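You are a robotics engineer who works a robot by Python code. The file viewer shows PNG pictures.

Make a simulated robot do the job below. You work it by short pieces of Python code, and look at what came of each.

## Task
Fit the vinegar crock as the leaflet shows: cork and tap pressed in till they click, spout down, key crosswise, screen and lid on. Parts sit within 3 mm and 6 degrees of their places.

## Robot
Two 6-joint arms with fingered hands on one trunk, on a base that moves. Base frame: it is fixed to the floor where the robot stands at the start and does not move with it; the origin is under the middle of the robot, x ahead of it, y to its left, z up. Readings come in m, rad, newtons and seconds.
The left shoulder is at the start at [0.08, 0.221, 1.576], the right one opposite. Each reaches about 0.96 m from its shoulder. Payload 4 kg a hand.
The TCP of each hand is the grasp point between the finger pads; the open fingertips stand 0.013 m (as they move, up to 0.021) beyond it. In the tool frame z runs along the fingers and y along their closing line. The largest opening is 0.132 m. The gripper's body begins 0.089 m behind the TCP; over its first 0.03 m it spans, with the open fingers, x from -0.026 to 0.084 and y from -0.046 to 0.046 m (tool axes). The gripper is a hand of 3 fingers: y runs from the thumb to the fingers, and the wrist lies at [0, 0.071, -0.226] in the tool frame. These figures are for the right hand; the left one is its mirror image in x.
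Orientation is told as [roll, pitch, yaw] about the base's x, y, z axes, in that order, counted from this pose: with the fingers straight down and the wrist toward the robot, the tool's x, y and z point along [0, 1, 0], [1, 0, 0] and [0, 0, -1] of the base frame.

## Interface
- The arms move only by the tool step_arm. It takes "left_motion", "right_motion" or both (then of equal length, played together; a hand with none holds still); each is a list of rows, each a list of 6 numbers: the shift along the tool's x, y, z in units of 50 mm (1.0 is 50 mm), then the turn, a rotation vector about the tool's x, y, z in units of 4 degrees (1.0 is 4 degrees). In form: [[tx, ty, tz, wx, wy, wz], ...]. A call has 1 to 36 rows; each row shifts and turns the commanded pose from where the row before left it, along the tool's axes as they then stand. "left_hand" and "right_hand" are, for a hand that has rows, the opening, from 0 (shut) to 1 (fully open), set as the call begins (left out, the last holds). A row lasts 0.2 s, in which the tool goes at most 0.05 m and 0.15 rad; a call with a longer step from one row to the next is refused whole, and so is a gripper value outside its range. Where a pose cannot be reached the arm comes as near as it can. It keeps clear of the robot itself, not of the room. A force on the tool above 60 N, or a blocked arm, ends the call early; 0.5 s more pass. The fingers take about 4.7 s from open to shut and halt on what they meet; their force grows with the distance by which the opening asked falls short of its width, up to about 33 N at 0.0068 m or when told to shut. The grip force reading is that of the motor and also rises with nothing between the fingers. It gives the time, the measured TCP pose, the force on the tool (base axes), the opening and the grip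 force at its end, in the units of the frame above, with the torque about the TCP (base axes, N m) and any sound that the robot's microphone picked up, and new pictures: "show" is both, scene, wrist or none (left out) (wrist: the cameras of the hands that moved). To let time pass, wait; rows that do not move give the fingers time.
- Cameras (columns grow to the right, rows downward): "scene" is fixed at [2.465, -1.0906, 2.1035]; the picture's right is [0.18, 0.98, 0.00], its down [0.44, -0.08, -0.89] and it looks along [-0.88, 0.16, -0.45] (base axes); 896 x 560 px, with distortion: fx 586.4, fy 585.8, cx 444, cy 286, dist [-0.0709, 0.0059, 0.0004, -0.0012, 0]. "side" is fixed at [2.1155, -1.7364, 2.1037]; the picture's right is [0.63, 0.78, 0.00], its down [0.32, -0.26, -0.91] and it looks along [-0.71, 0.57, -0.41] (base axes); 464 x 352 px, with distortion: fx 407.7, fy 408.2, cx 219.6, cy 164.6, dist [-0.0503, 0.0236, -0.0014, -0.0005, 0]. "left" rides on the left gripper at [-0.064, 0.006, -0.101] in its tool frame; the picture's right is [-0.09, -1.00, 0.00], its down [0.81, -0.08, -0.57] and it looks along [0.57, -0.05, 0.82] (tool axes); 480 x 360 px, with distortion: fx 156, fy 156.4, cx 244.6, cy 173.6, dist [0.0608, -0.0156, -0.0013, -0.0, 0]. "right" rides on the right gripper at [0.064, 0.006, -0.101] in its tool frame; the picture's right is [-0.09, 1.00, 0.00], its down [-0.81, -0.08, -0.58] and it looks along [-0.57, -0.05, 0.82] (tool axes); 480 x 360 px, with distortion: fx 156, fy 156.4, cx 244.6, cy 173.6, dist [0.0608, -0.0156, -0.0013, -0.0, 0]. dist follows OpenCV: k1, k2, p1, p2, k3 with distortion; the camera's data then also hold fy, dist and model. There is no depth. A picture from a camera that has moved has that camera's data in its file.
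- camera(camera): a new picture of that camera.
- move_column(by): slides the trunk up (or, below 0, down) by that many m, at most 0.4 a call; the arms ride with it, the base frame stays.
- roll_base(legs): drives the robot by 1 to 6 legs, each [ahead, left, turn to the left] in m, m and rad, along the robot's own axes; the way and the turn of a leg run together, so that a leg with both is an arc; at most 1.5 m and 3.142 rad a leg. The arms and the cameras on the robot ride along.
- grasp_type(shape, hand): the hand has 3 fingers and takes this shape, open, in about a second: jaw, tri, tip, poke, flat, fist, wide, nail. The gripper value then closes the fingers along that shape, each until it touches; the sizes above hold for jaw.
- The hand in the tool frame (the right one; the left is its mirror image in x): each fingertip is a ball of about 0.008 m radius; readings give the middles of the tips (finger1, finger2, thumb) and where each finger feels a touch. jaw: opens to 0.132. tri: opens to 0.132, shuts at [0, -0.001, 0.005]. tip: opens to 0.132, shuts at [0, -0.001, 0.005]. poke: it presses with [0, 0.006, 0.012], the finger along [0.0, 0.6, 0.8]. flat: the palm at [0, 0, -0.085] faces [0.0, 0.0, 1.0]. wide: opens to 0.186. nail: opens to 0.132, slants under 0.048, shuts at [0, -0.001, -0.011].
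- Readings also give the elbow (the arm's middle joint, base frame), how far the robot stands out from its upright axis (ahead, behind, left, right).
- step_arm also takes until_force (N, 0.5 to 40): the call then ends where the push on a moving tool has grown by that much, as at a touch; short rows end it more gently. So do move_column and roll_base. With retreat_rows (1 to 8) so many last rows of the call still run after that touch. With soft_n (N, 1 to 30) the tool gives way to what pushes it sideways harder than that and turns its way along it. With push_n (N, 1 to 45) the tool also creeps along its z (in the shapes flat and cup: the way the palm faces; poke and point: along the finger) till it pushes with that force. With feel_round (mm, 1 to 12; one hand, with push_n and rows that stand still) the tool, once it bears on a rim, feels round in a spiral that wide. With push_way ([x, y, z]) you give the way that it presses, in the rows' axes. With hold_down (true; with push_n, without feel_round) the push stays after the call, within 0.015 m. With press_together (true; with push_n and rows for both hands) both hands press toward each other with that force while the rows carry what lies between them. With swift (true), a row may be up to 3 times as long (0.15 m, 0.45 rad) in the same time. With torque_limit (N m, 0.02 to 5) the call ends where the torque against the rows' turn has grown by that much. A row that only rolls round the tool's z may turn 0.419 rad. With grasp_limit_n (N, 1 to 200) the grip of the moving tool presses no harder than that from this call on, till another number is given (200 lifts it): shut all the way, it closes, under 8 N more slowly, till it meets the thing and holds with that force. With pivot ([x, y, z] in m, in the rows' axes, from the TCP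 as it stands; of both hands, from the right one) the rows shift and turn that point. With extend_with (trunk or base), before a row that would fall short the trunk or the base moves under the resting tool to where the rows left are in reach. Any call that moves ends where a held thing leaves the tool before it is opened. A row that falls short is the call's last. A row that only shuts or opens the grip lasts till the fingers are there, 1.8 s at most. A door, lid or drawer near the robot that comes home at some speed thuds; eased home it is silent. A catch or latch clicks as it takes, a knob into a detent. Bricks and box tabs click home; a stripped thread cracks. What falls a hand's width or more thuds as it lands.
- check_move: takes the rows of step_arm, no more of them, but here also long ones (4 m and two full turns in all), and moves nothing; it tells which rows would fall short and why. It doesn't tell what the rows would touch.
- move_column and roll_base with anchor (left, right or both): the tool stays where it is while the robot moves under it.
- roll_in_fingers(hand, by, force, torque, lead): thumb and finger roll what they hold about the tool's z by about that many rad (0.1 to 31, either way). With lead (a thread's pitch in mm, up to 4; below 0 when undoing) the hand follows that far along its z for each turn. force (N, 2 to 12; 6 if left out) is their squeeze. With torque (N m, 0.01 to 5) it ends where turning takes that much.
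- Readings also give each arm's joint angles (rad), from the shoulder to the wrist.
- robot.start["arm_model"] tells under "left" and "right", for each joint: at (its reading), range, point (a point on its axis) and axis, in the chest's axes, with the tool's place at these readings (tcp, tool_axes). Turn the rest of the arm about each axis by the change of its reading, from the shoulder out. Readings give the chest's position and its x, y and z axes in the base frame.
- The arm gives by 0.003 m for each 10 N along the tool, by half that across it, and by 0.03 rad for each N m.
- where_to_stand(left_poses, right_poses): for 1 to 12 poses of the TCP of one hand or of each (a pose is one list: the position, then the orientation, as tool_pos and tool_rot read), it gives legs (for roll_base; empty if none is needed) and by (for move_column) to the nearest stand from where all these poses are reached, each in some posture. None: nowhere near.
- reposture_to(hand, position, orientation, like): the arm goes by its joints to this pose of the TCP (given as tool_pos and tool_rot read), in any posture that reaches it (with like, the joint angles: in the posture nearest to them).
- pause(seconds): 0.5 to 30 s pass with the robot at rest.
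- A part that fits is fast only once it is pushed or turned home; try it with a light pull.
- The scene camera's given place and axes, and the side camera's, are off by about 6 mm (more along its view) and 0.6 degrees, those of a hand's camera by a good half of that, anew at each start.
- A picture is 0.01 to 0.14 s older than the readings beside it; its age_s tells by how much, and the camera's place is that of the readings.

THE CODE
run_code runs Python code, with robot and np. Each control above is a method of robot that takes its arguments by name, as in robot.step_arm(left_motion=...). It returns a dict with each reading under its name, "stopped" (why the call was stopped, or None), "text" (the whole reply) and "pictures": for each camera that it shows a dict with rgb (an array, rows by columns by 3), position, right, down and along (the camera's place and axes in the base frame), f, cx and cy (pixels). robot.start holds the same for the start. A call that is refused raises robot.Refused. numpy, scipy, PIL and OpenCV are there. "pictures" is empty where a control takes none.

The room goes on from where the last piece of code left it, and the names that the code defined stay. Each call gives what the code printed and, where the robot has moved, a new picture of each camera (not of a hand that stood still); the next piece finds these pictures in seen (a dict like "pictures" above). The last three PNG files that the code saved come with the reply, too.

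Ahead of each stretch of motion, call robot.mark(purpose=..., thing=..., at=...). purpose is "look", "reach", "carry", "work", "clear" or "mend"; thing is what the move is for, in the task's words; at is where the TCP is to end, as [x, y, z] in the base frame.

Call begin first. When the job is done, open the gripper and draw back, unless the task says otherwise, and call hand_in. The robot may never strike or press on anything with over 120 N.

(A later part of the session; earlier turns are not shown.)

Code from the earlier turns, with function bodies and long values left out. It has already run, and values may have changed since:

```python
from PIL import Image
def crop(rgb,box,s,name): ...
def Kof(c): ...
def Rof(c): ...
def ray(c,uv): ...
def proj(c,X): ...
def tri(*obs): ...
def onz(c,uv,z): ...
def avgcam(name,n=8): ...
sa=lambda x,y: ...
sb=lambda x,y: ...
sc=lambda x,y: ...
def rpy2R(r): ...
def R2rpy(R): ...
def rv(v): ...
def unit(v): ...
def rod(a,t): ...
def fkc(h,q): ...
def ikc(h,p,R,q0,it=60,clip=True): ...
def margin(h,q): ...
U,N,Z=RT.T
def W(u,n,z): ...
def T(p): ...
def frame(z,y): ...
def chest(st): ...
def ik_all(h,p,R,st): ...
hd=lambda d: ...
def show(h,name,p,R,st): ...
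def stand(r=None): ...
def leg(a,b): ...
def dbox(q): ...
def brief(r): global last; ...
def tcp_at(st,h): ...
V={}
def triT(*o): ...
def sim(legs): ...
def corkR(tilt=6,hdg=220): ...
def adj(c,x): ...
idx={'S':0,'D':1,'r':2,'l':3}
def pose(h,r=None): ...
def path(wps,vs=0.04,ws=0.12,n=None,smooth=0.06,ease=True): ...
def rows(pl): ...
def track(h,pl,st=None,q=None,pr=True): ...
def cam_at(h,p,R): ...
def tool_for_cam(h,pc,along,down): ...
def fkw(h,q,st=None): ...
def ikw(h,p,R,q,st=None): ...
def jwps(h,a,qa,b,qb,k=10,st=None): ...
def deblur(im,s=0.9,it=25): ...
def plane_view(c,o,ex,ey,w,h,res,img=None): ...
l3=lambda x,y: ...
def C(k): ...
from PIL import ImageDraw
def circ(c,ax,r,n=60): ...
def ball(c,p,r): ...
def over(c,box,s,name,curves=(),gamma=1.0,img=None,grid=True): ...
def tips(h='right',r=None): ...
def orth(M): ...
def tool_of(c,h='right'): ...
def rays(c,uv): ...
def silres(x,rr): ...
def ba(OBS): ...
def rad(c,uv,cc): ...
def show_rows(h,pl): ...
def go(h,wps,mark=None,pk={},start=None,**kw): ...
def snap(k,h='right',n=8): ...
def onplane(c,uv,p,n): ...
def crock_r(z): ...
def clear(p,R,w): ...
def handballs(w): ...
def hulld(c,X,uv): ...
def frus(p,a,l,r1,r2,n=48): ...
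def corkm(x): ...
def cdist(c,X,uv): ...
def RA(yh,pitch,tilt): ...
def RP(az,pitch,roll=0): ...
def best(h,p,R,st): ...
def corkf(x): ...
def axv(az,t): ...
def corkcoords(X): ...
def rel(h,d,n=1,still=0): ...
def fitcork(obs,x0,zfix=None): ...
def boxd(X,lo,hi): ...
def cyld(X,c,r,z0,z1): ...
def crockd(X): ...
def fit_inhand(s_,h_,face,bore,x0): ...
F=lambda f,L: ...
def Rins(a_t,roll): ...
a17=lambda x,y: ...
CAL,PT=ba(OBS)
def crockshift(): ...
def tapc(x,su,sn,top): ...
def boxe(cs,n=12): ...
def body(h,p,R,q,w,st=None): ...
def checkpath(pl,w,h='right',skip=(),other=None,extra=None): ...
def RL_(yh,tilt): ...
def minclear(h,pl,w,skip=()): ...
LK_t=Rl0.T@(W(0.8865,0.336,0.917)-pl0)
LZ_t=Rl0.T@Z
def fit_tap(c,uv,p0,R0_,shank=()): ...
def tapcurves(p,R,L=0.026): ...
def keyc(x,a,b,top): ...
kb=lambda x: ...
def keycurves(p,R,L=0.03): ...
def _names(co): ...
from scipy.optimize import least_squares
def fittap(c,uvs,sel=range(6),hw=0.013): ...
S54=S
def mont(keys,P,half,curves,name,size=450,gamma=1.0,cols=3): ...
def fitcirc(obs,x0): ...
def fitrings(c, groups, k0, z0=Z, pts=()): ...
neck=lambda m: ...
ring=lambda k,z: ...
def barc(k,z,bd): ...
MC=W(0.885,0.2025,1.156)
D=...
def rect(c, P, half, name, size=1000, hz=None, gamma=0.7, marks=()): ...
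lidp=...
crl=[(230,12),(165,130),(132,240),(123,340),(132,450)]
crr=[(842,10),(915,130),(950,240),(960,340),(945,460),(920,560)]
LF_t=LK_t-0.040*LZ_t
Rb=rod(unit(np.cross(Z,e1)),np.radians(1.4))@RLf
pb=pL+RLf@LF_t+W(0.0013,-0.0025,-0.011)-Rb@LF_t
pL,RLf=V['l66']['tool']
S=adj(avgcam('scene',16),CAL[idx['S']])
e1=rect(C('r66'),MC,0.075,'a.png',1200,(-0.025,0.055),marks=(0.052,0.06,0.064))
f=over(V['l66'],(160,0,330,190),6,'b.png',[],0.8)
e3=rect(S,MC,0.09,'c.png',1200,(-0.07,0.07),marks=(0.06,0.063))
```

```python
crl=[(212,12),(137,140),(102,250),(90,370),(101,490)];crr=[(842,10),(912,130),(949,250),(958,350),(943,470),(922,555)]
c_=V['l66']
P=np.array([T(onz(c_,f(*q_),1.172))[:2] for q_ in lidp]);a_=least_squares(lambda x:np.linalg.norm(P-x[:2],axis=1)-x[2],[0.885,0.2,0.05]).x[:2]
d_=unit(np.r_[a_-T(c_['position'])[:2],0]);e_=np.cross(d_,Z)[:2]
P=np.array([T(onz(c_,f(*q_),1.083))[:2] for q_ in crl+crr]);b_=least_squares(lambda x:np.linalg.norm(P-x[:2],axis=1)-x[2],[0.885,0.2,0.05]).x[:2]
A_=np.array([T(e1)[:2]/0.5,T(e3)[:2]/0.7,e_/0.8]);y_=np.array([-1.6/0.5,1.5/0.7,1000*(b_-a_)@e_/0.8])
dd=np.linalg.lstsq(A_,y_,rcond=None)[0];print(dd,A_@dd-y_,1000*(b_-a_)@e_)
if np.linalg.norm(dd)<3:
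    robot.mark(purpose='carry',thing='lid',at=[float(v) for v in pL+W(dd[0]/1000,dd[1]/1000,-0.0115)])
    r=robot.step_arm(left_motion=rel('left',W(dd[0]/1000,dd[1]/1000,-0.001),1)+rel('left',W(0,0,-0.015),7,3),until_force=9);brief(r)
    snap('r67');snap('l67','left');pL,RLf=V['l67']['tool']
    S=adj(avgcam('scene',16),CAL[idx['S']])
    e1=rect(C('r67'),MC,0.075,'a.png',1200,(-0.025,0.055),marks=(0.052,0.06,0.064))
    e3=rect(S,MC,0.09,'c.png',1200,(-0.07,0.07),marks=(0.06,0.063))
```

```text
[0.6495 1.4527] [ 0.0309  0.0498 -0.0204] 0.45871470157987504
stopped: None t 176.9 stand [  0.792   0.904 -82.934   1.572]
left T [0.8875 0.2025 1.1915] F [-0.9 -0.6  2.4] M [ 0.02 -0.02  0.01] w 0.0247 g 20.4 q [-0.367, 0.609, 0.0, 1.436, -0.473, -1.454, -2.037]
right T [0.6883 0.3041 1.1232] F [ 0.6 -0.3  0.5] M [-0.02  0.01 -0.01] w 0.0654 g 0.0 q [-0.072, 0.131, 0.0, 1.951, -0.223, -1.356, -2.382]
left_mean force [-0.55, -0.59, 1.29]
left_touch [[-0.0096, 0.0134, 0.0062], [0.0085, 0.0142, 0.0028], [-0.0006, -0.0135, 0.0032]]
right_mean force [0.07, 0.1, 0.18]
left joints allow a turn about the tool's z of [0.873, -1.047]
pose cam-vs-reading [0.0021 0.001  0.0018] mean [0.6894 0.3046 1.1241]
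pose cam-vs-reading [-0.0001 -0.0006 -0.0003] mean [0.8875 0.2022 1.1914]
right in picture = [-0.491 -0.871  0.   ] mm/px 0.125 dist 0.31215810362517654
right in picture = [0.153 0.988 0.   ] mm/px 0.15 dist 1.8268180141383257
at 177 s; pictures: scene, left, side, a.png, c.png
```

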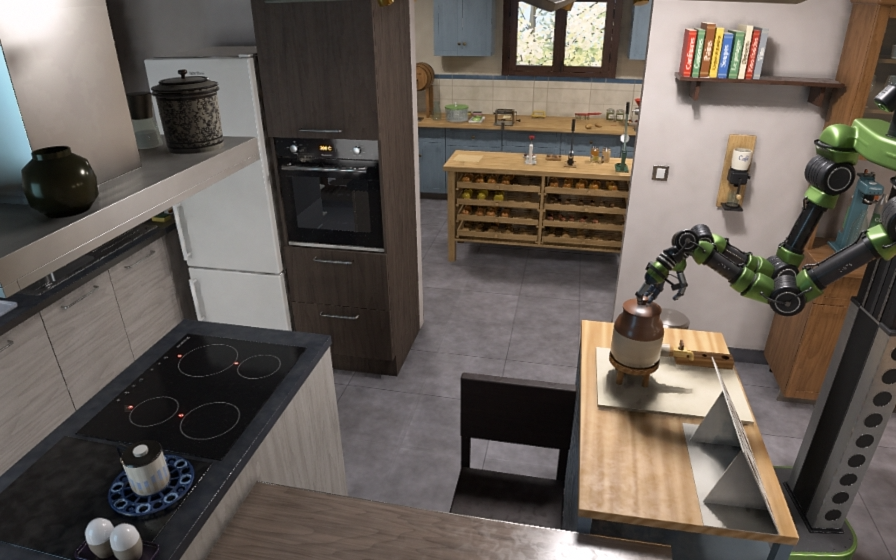

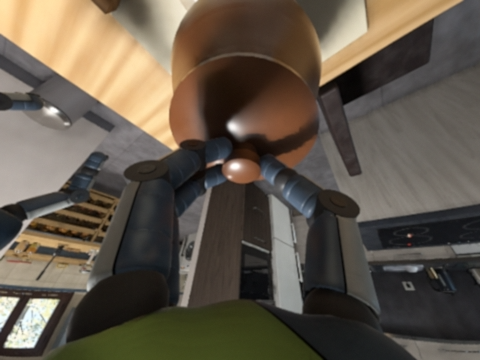

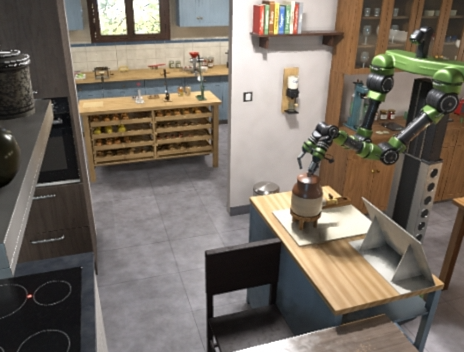

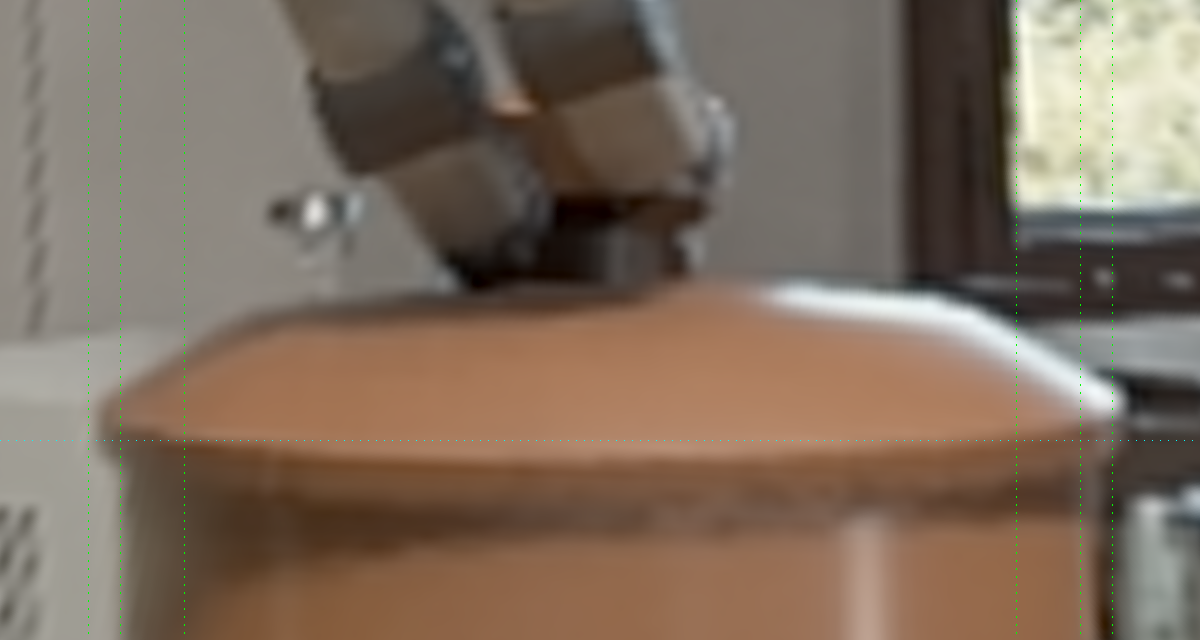

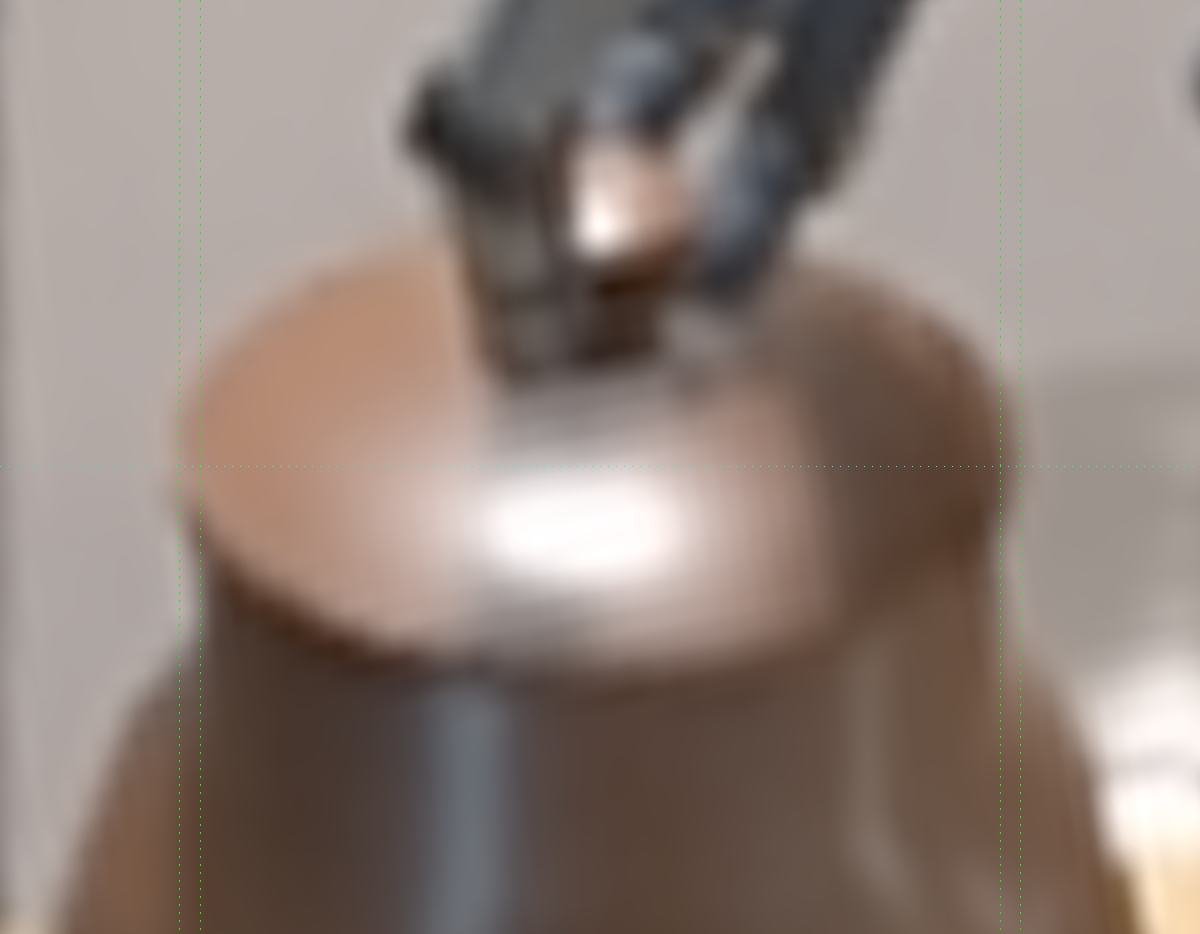

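```python
robot.mark(purpose='work',thing='lid',at=[float(v) for v in pL])
r=robot.step_arm(left_motion=rel('left',W(0,0,-0.005),2,1));brief(r)
pE=pL+W(0.09,0.07,0.12)
robot.mark(purpose='clear',thing='lid',at=[float(v) for v in pE])
pl=path([(pL,RLf),(pL+W(0.004,0.004,0.045),RLf),(pE,RLf)],vs=0.035)
rw=rel('left',W(0,0,0.008),2,2)+rows(pl)
ck=robot.check_move(left_motion=rw)['text'];print(ck,minclear('left',pl,0.055))
if 'fall short' not in ck:
    r=robot.step_arm(left_motion=rw,left_hand=0.5);brief(r)
    snap('r68');snap('l68','left')
    S=adj(avgcam('scene',16),CAL[idx['S']])
    e1=rect(C('r68'),MC,0.075,'a.png',1200,(-0.025,0.055),marks=(0.052,0.06,0.064))
    f2=over(S,(600,285,740,400),7,'b.png',[],0.8)
    mont([S54,S],W(0.885,0.35,1.01),0.07,[],'c.png',size=600,gamma=0.8);
```

```text
stopped: None t 177.6 stand [  0.792   0.904 -82.934   1.573]
left T [0.8872 0.2029 1.191 ] F [ 0.  -1.9 10.3] M [ 0.08 -0.03  0.02] w 0.025 g 19.9 q [-0.367, 0.607, 0.0, 1.436, -0.473, -1.449, -2.033]
right T [0.6889 0.3054 1.1249] F [ 0.  -0.1 -0.1] M [ 0.   -0.01  0.03] w 0.0654 g 0.0 q [-0.072, 0.131, 0.0, 1.95, -0.223, -1.356, -2.381]
left_touch [[-0.0097, 0.0135, 0.008], [0.0088, 0.0149, 0.003], [-0.0002, -0.0142, 0.0028]]
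left joints allow a turn about the tool's z of [0.873, -1.047]
every row is in reach
left fingertips at the last pose, as now bent (base frame): [[1.01, -0.097, 1.305], [0.989, -0.106, 1.312], [1.016, -0.135, 1.309]] (0.015, 'crock')
stopped: None t 180.4 stand [  0.792   0.904 -82.934   1.572]
left T [0.9806 0.2724 1.3116] F [ 0.5  0.2 -0.6] M [-0.01 -0.01  0.01] w 0.0658 g 0.0 q [-0.213, 0.597, 0.0, 1.885, -0.387, -1.803, -2.325]
right T [0.69   0.3048 1.1243] F [ 0.1  0.5 -1. ] M [0.02 0.01 0.  ] w 0.0654 g 0.0 q [-0.072, 0.131, 0.0, 1.951, -0.222, -1.356, -2.382]
left joints allow a turn about the tool's z of [0.698, -0.349]
pose cam-vs-reading [0.0008 0.     0.0007] mean [0.6904 0.3048 1.1247]
pose cam-vs-reading [ 0.0001 -0.0016  0.0022] mean [0.9806 0.2717 1.3127]
right in picture = [-0.493 -0.87   0.   ] mm/px 0.125 dist 0.3113526112443241
at 180 s; pictures: scene, left, side, a.png, b.png, c.png
```

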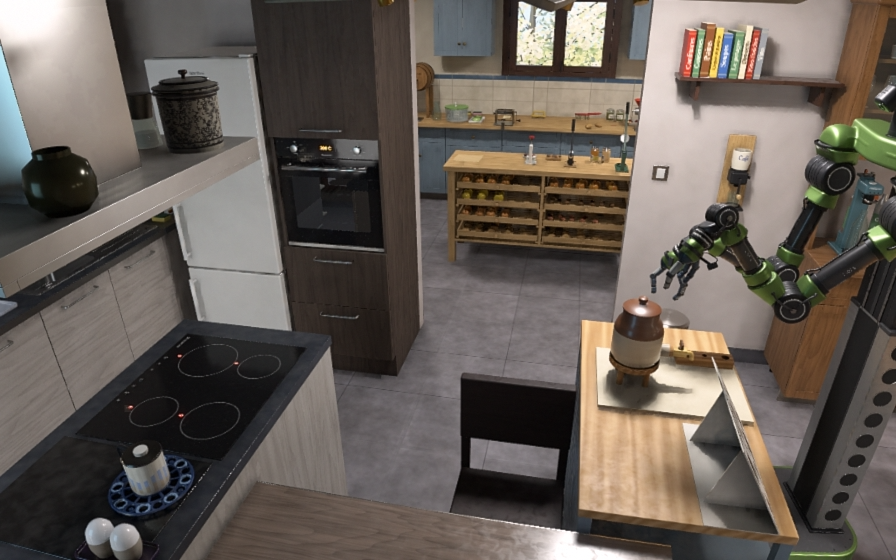

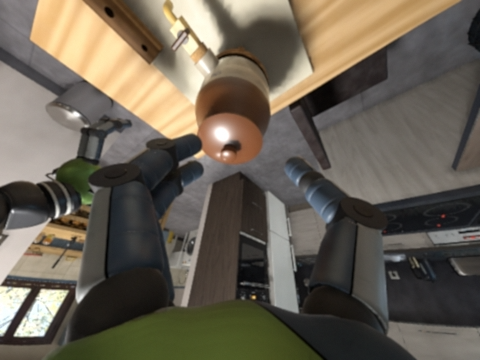

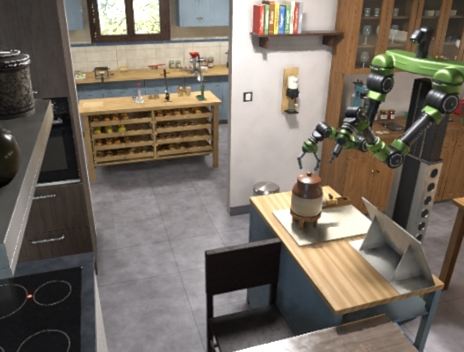

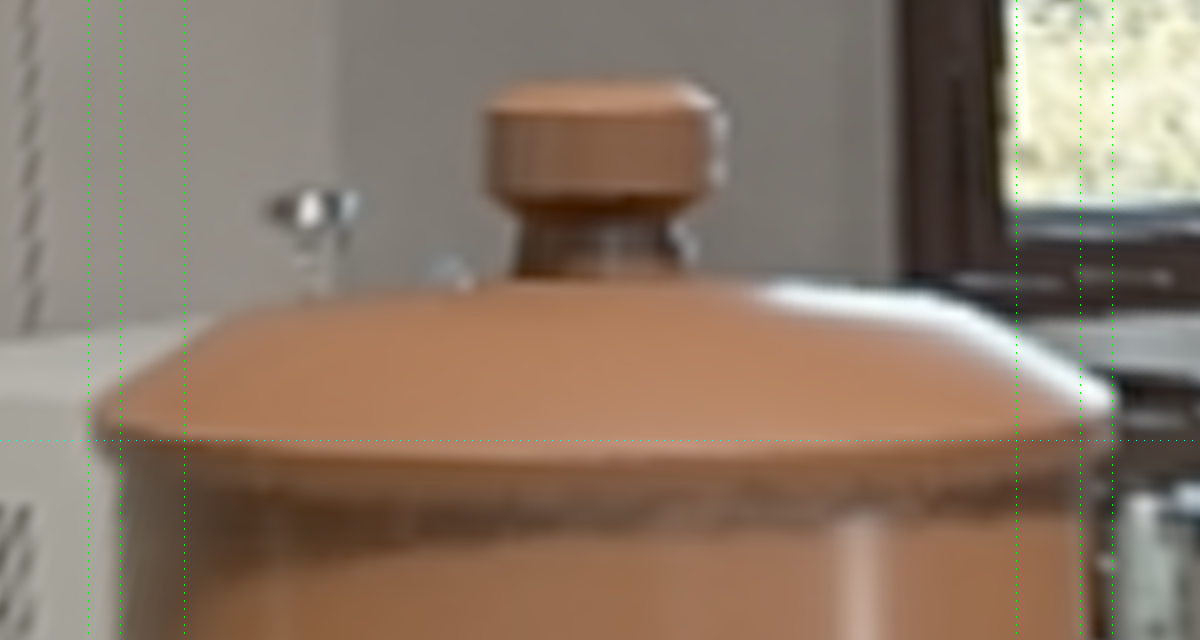

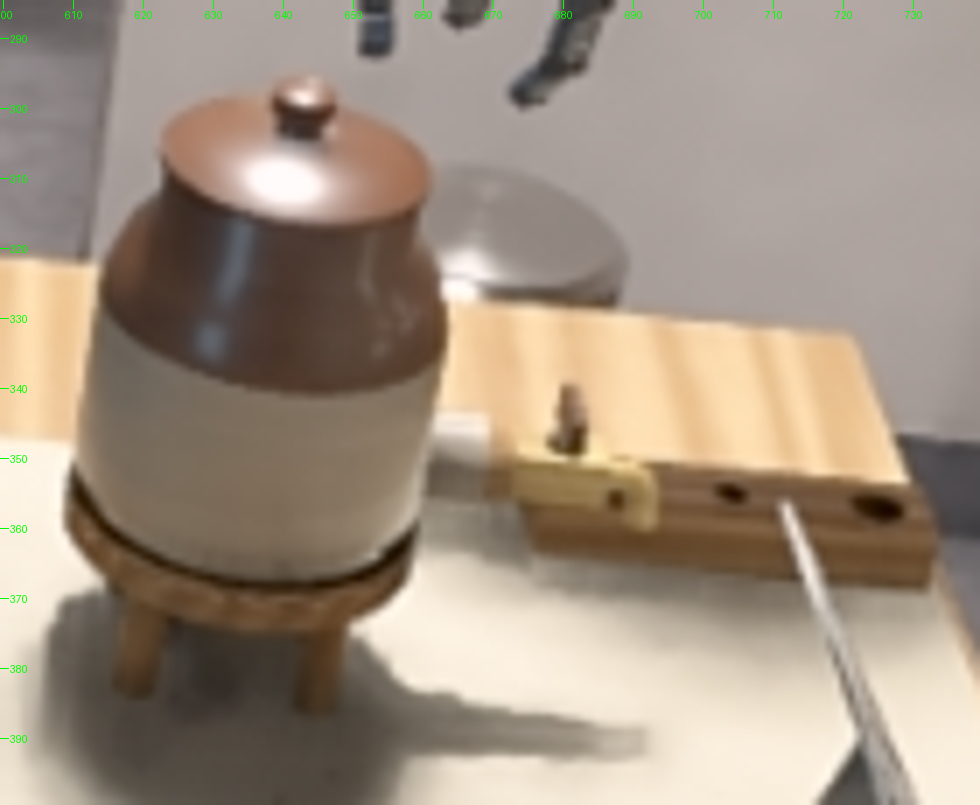

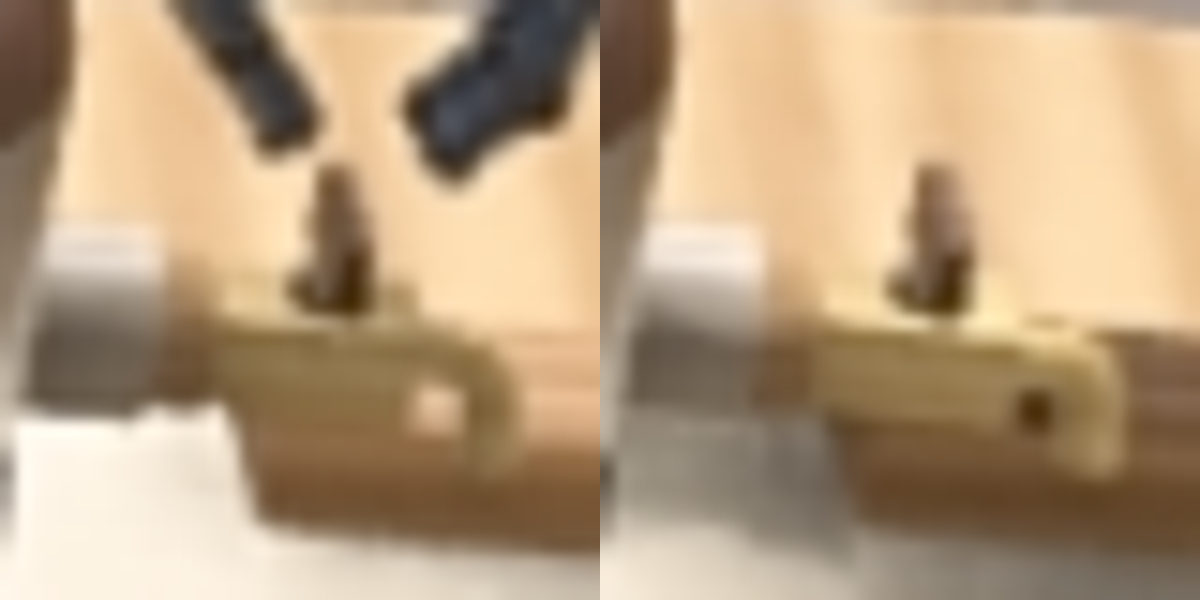

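Request:
hand_in()

```text
Handed in.
```

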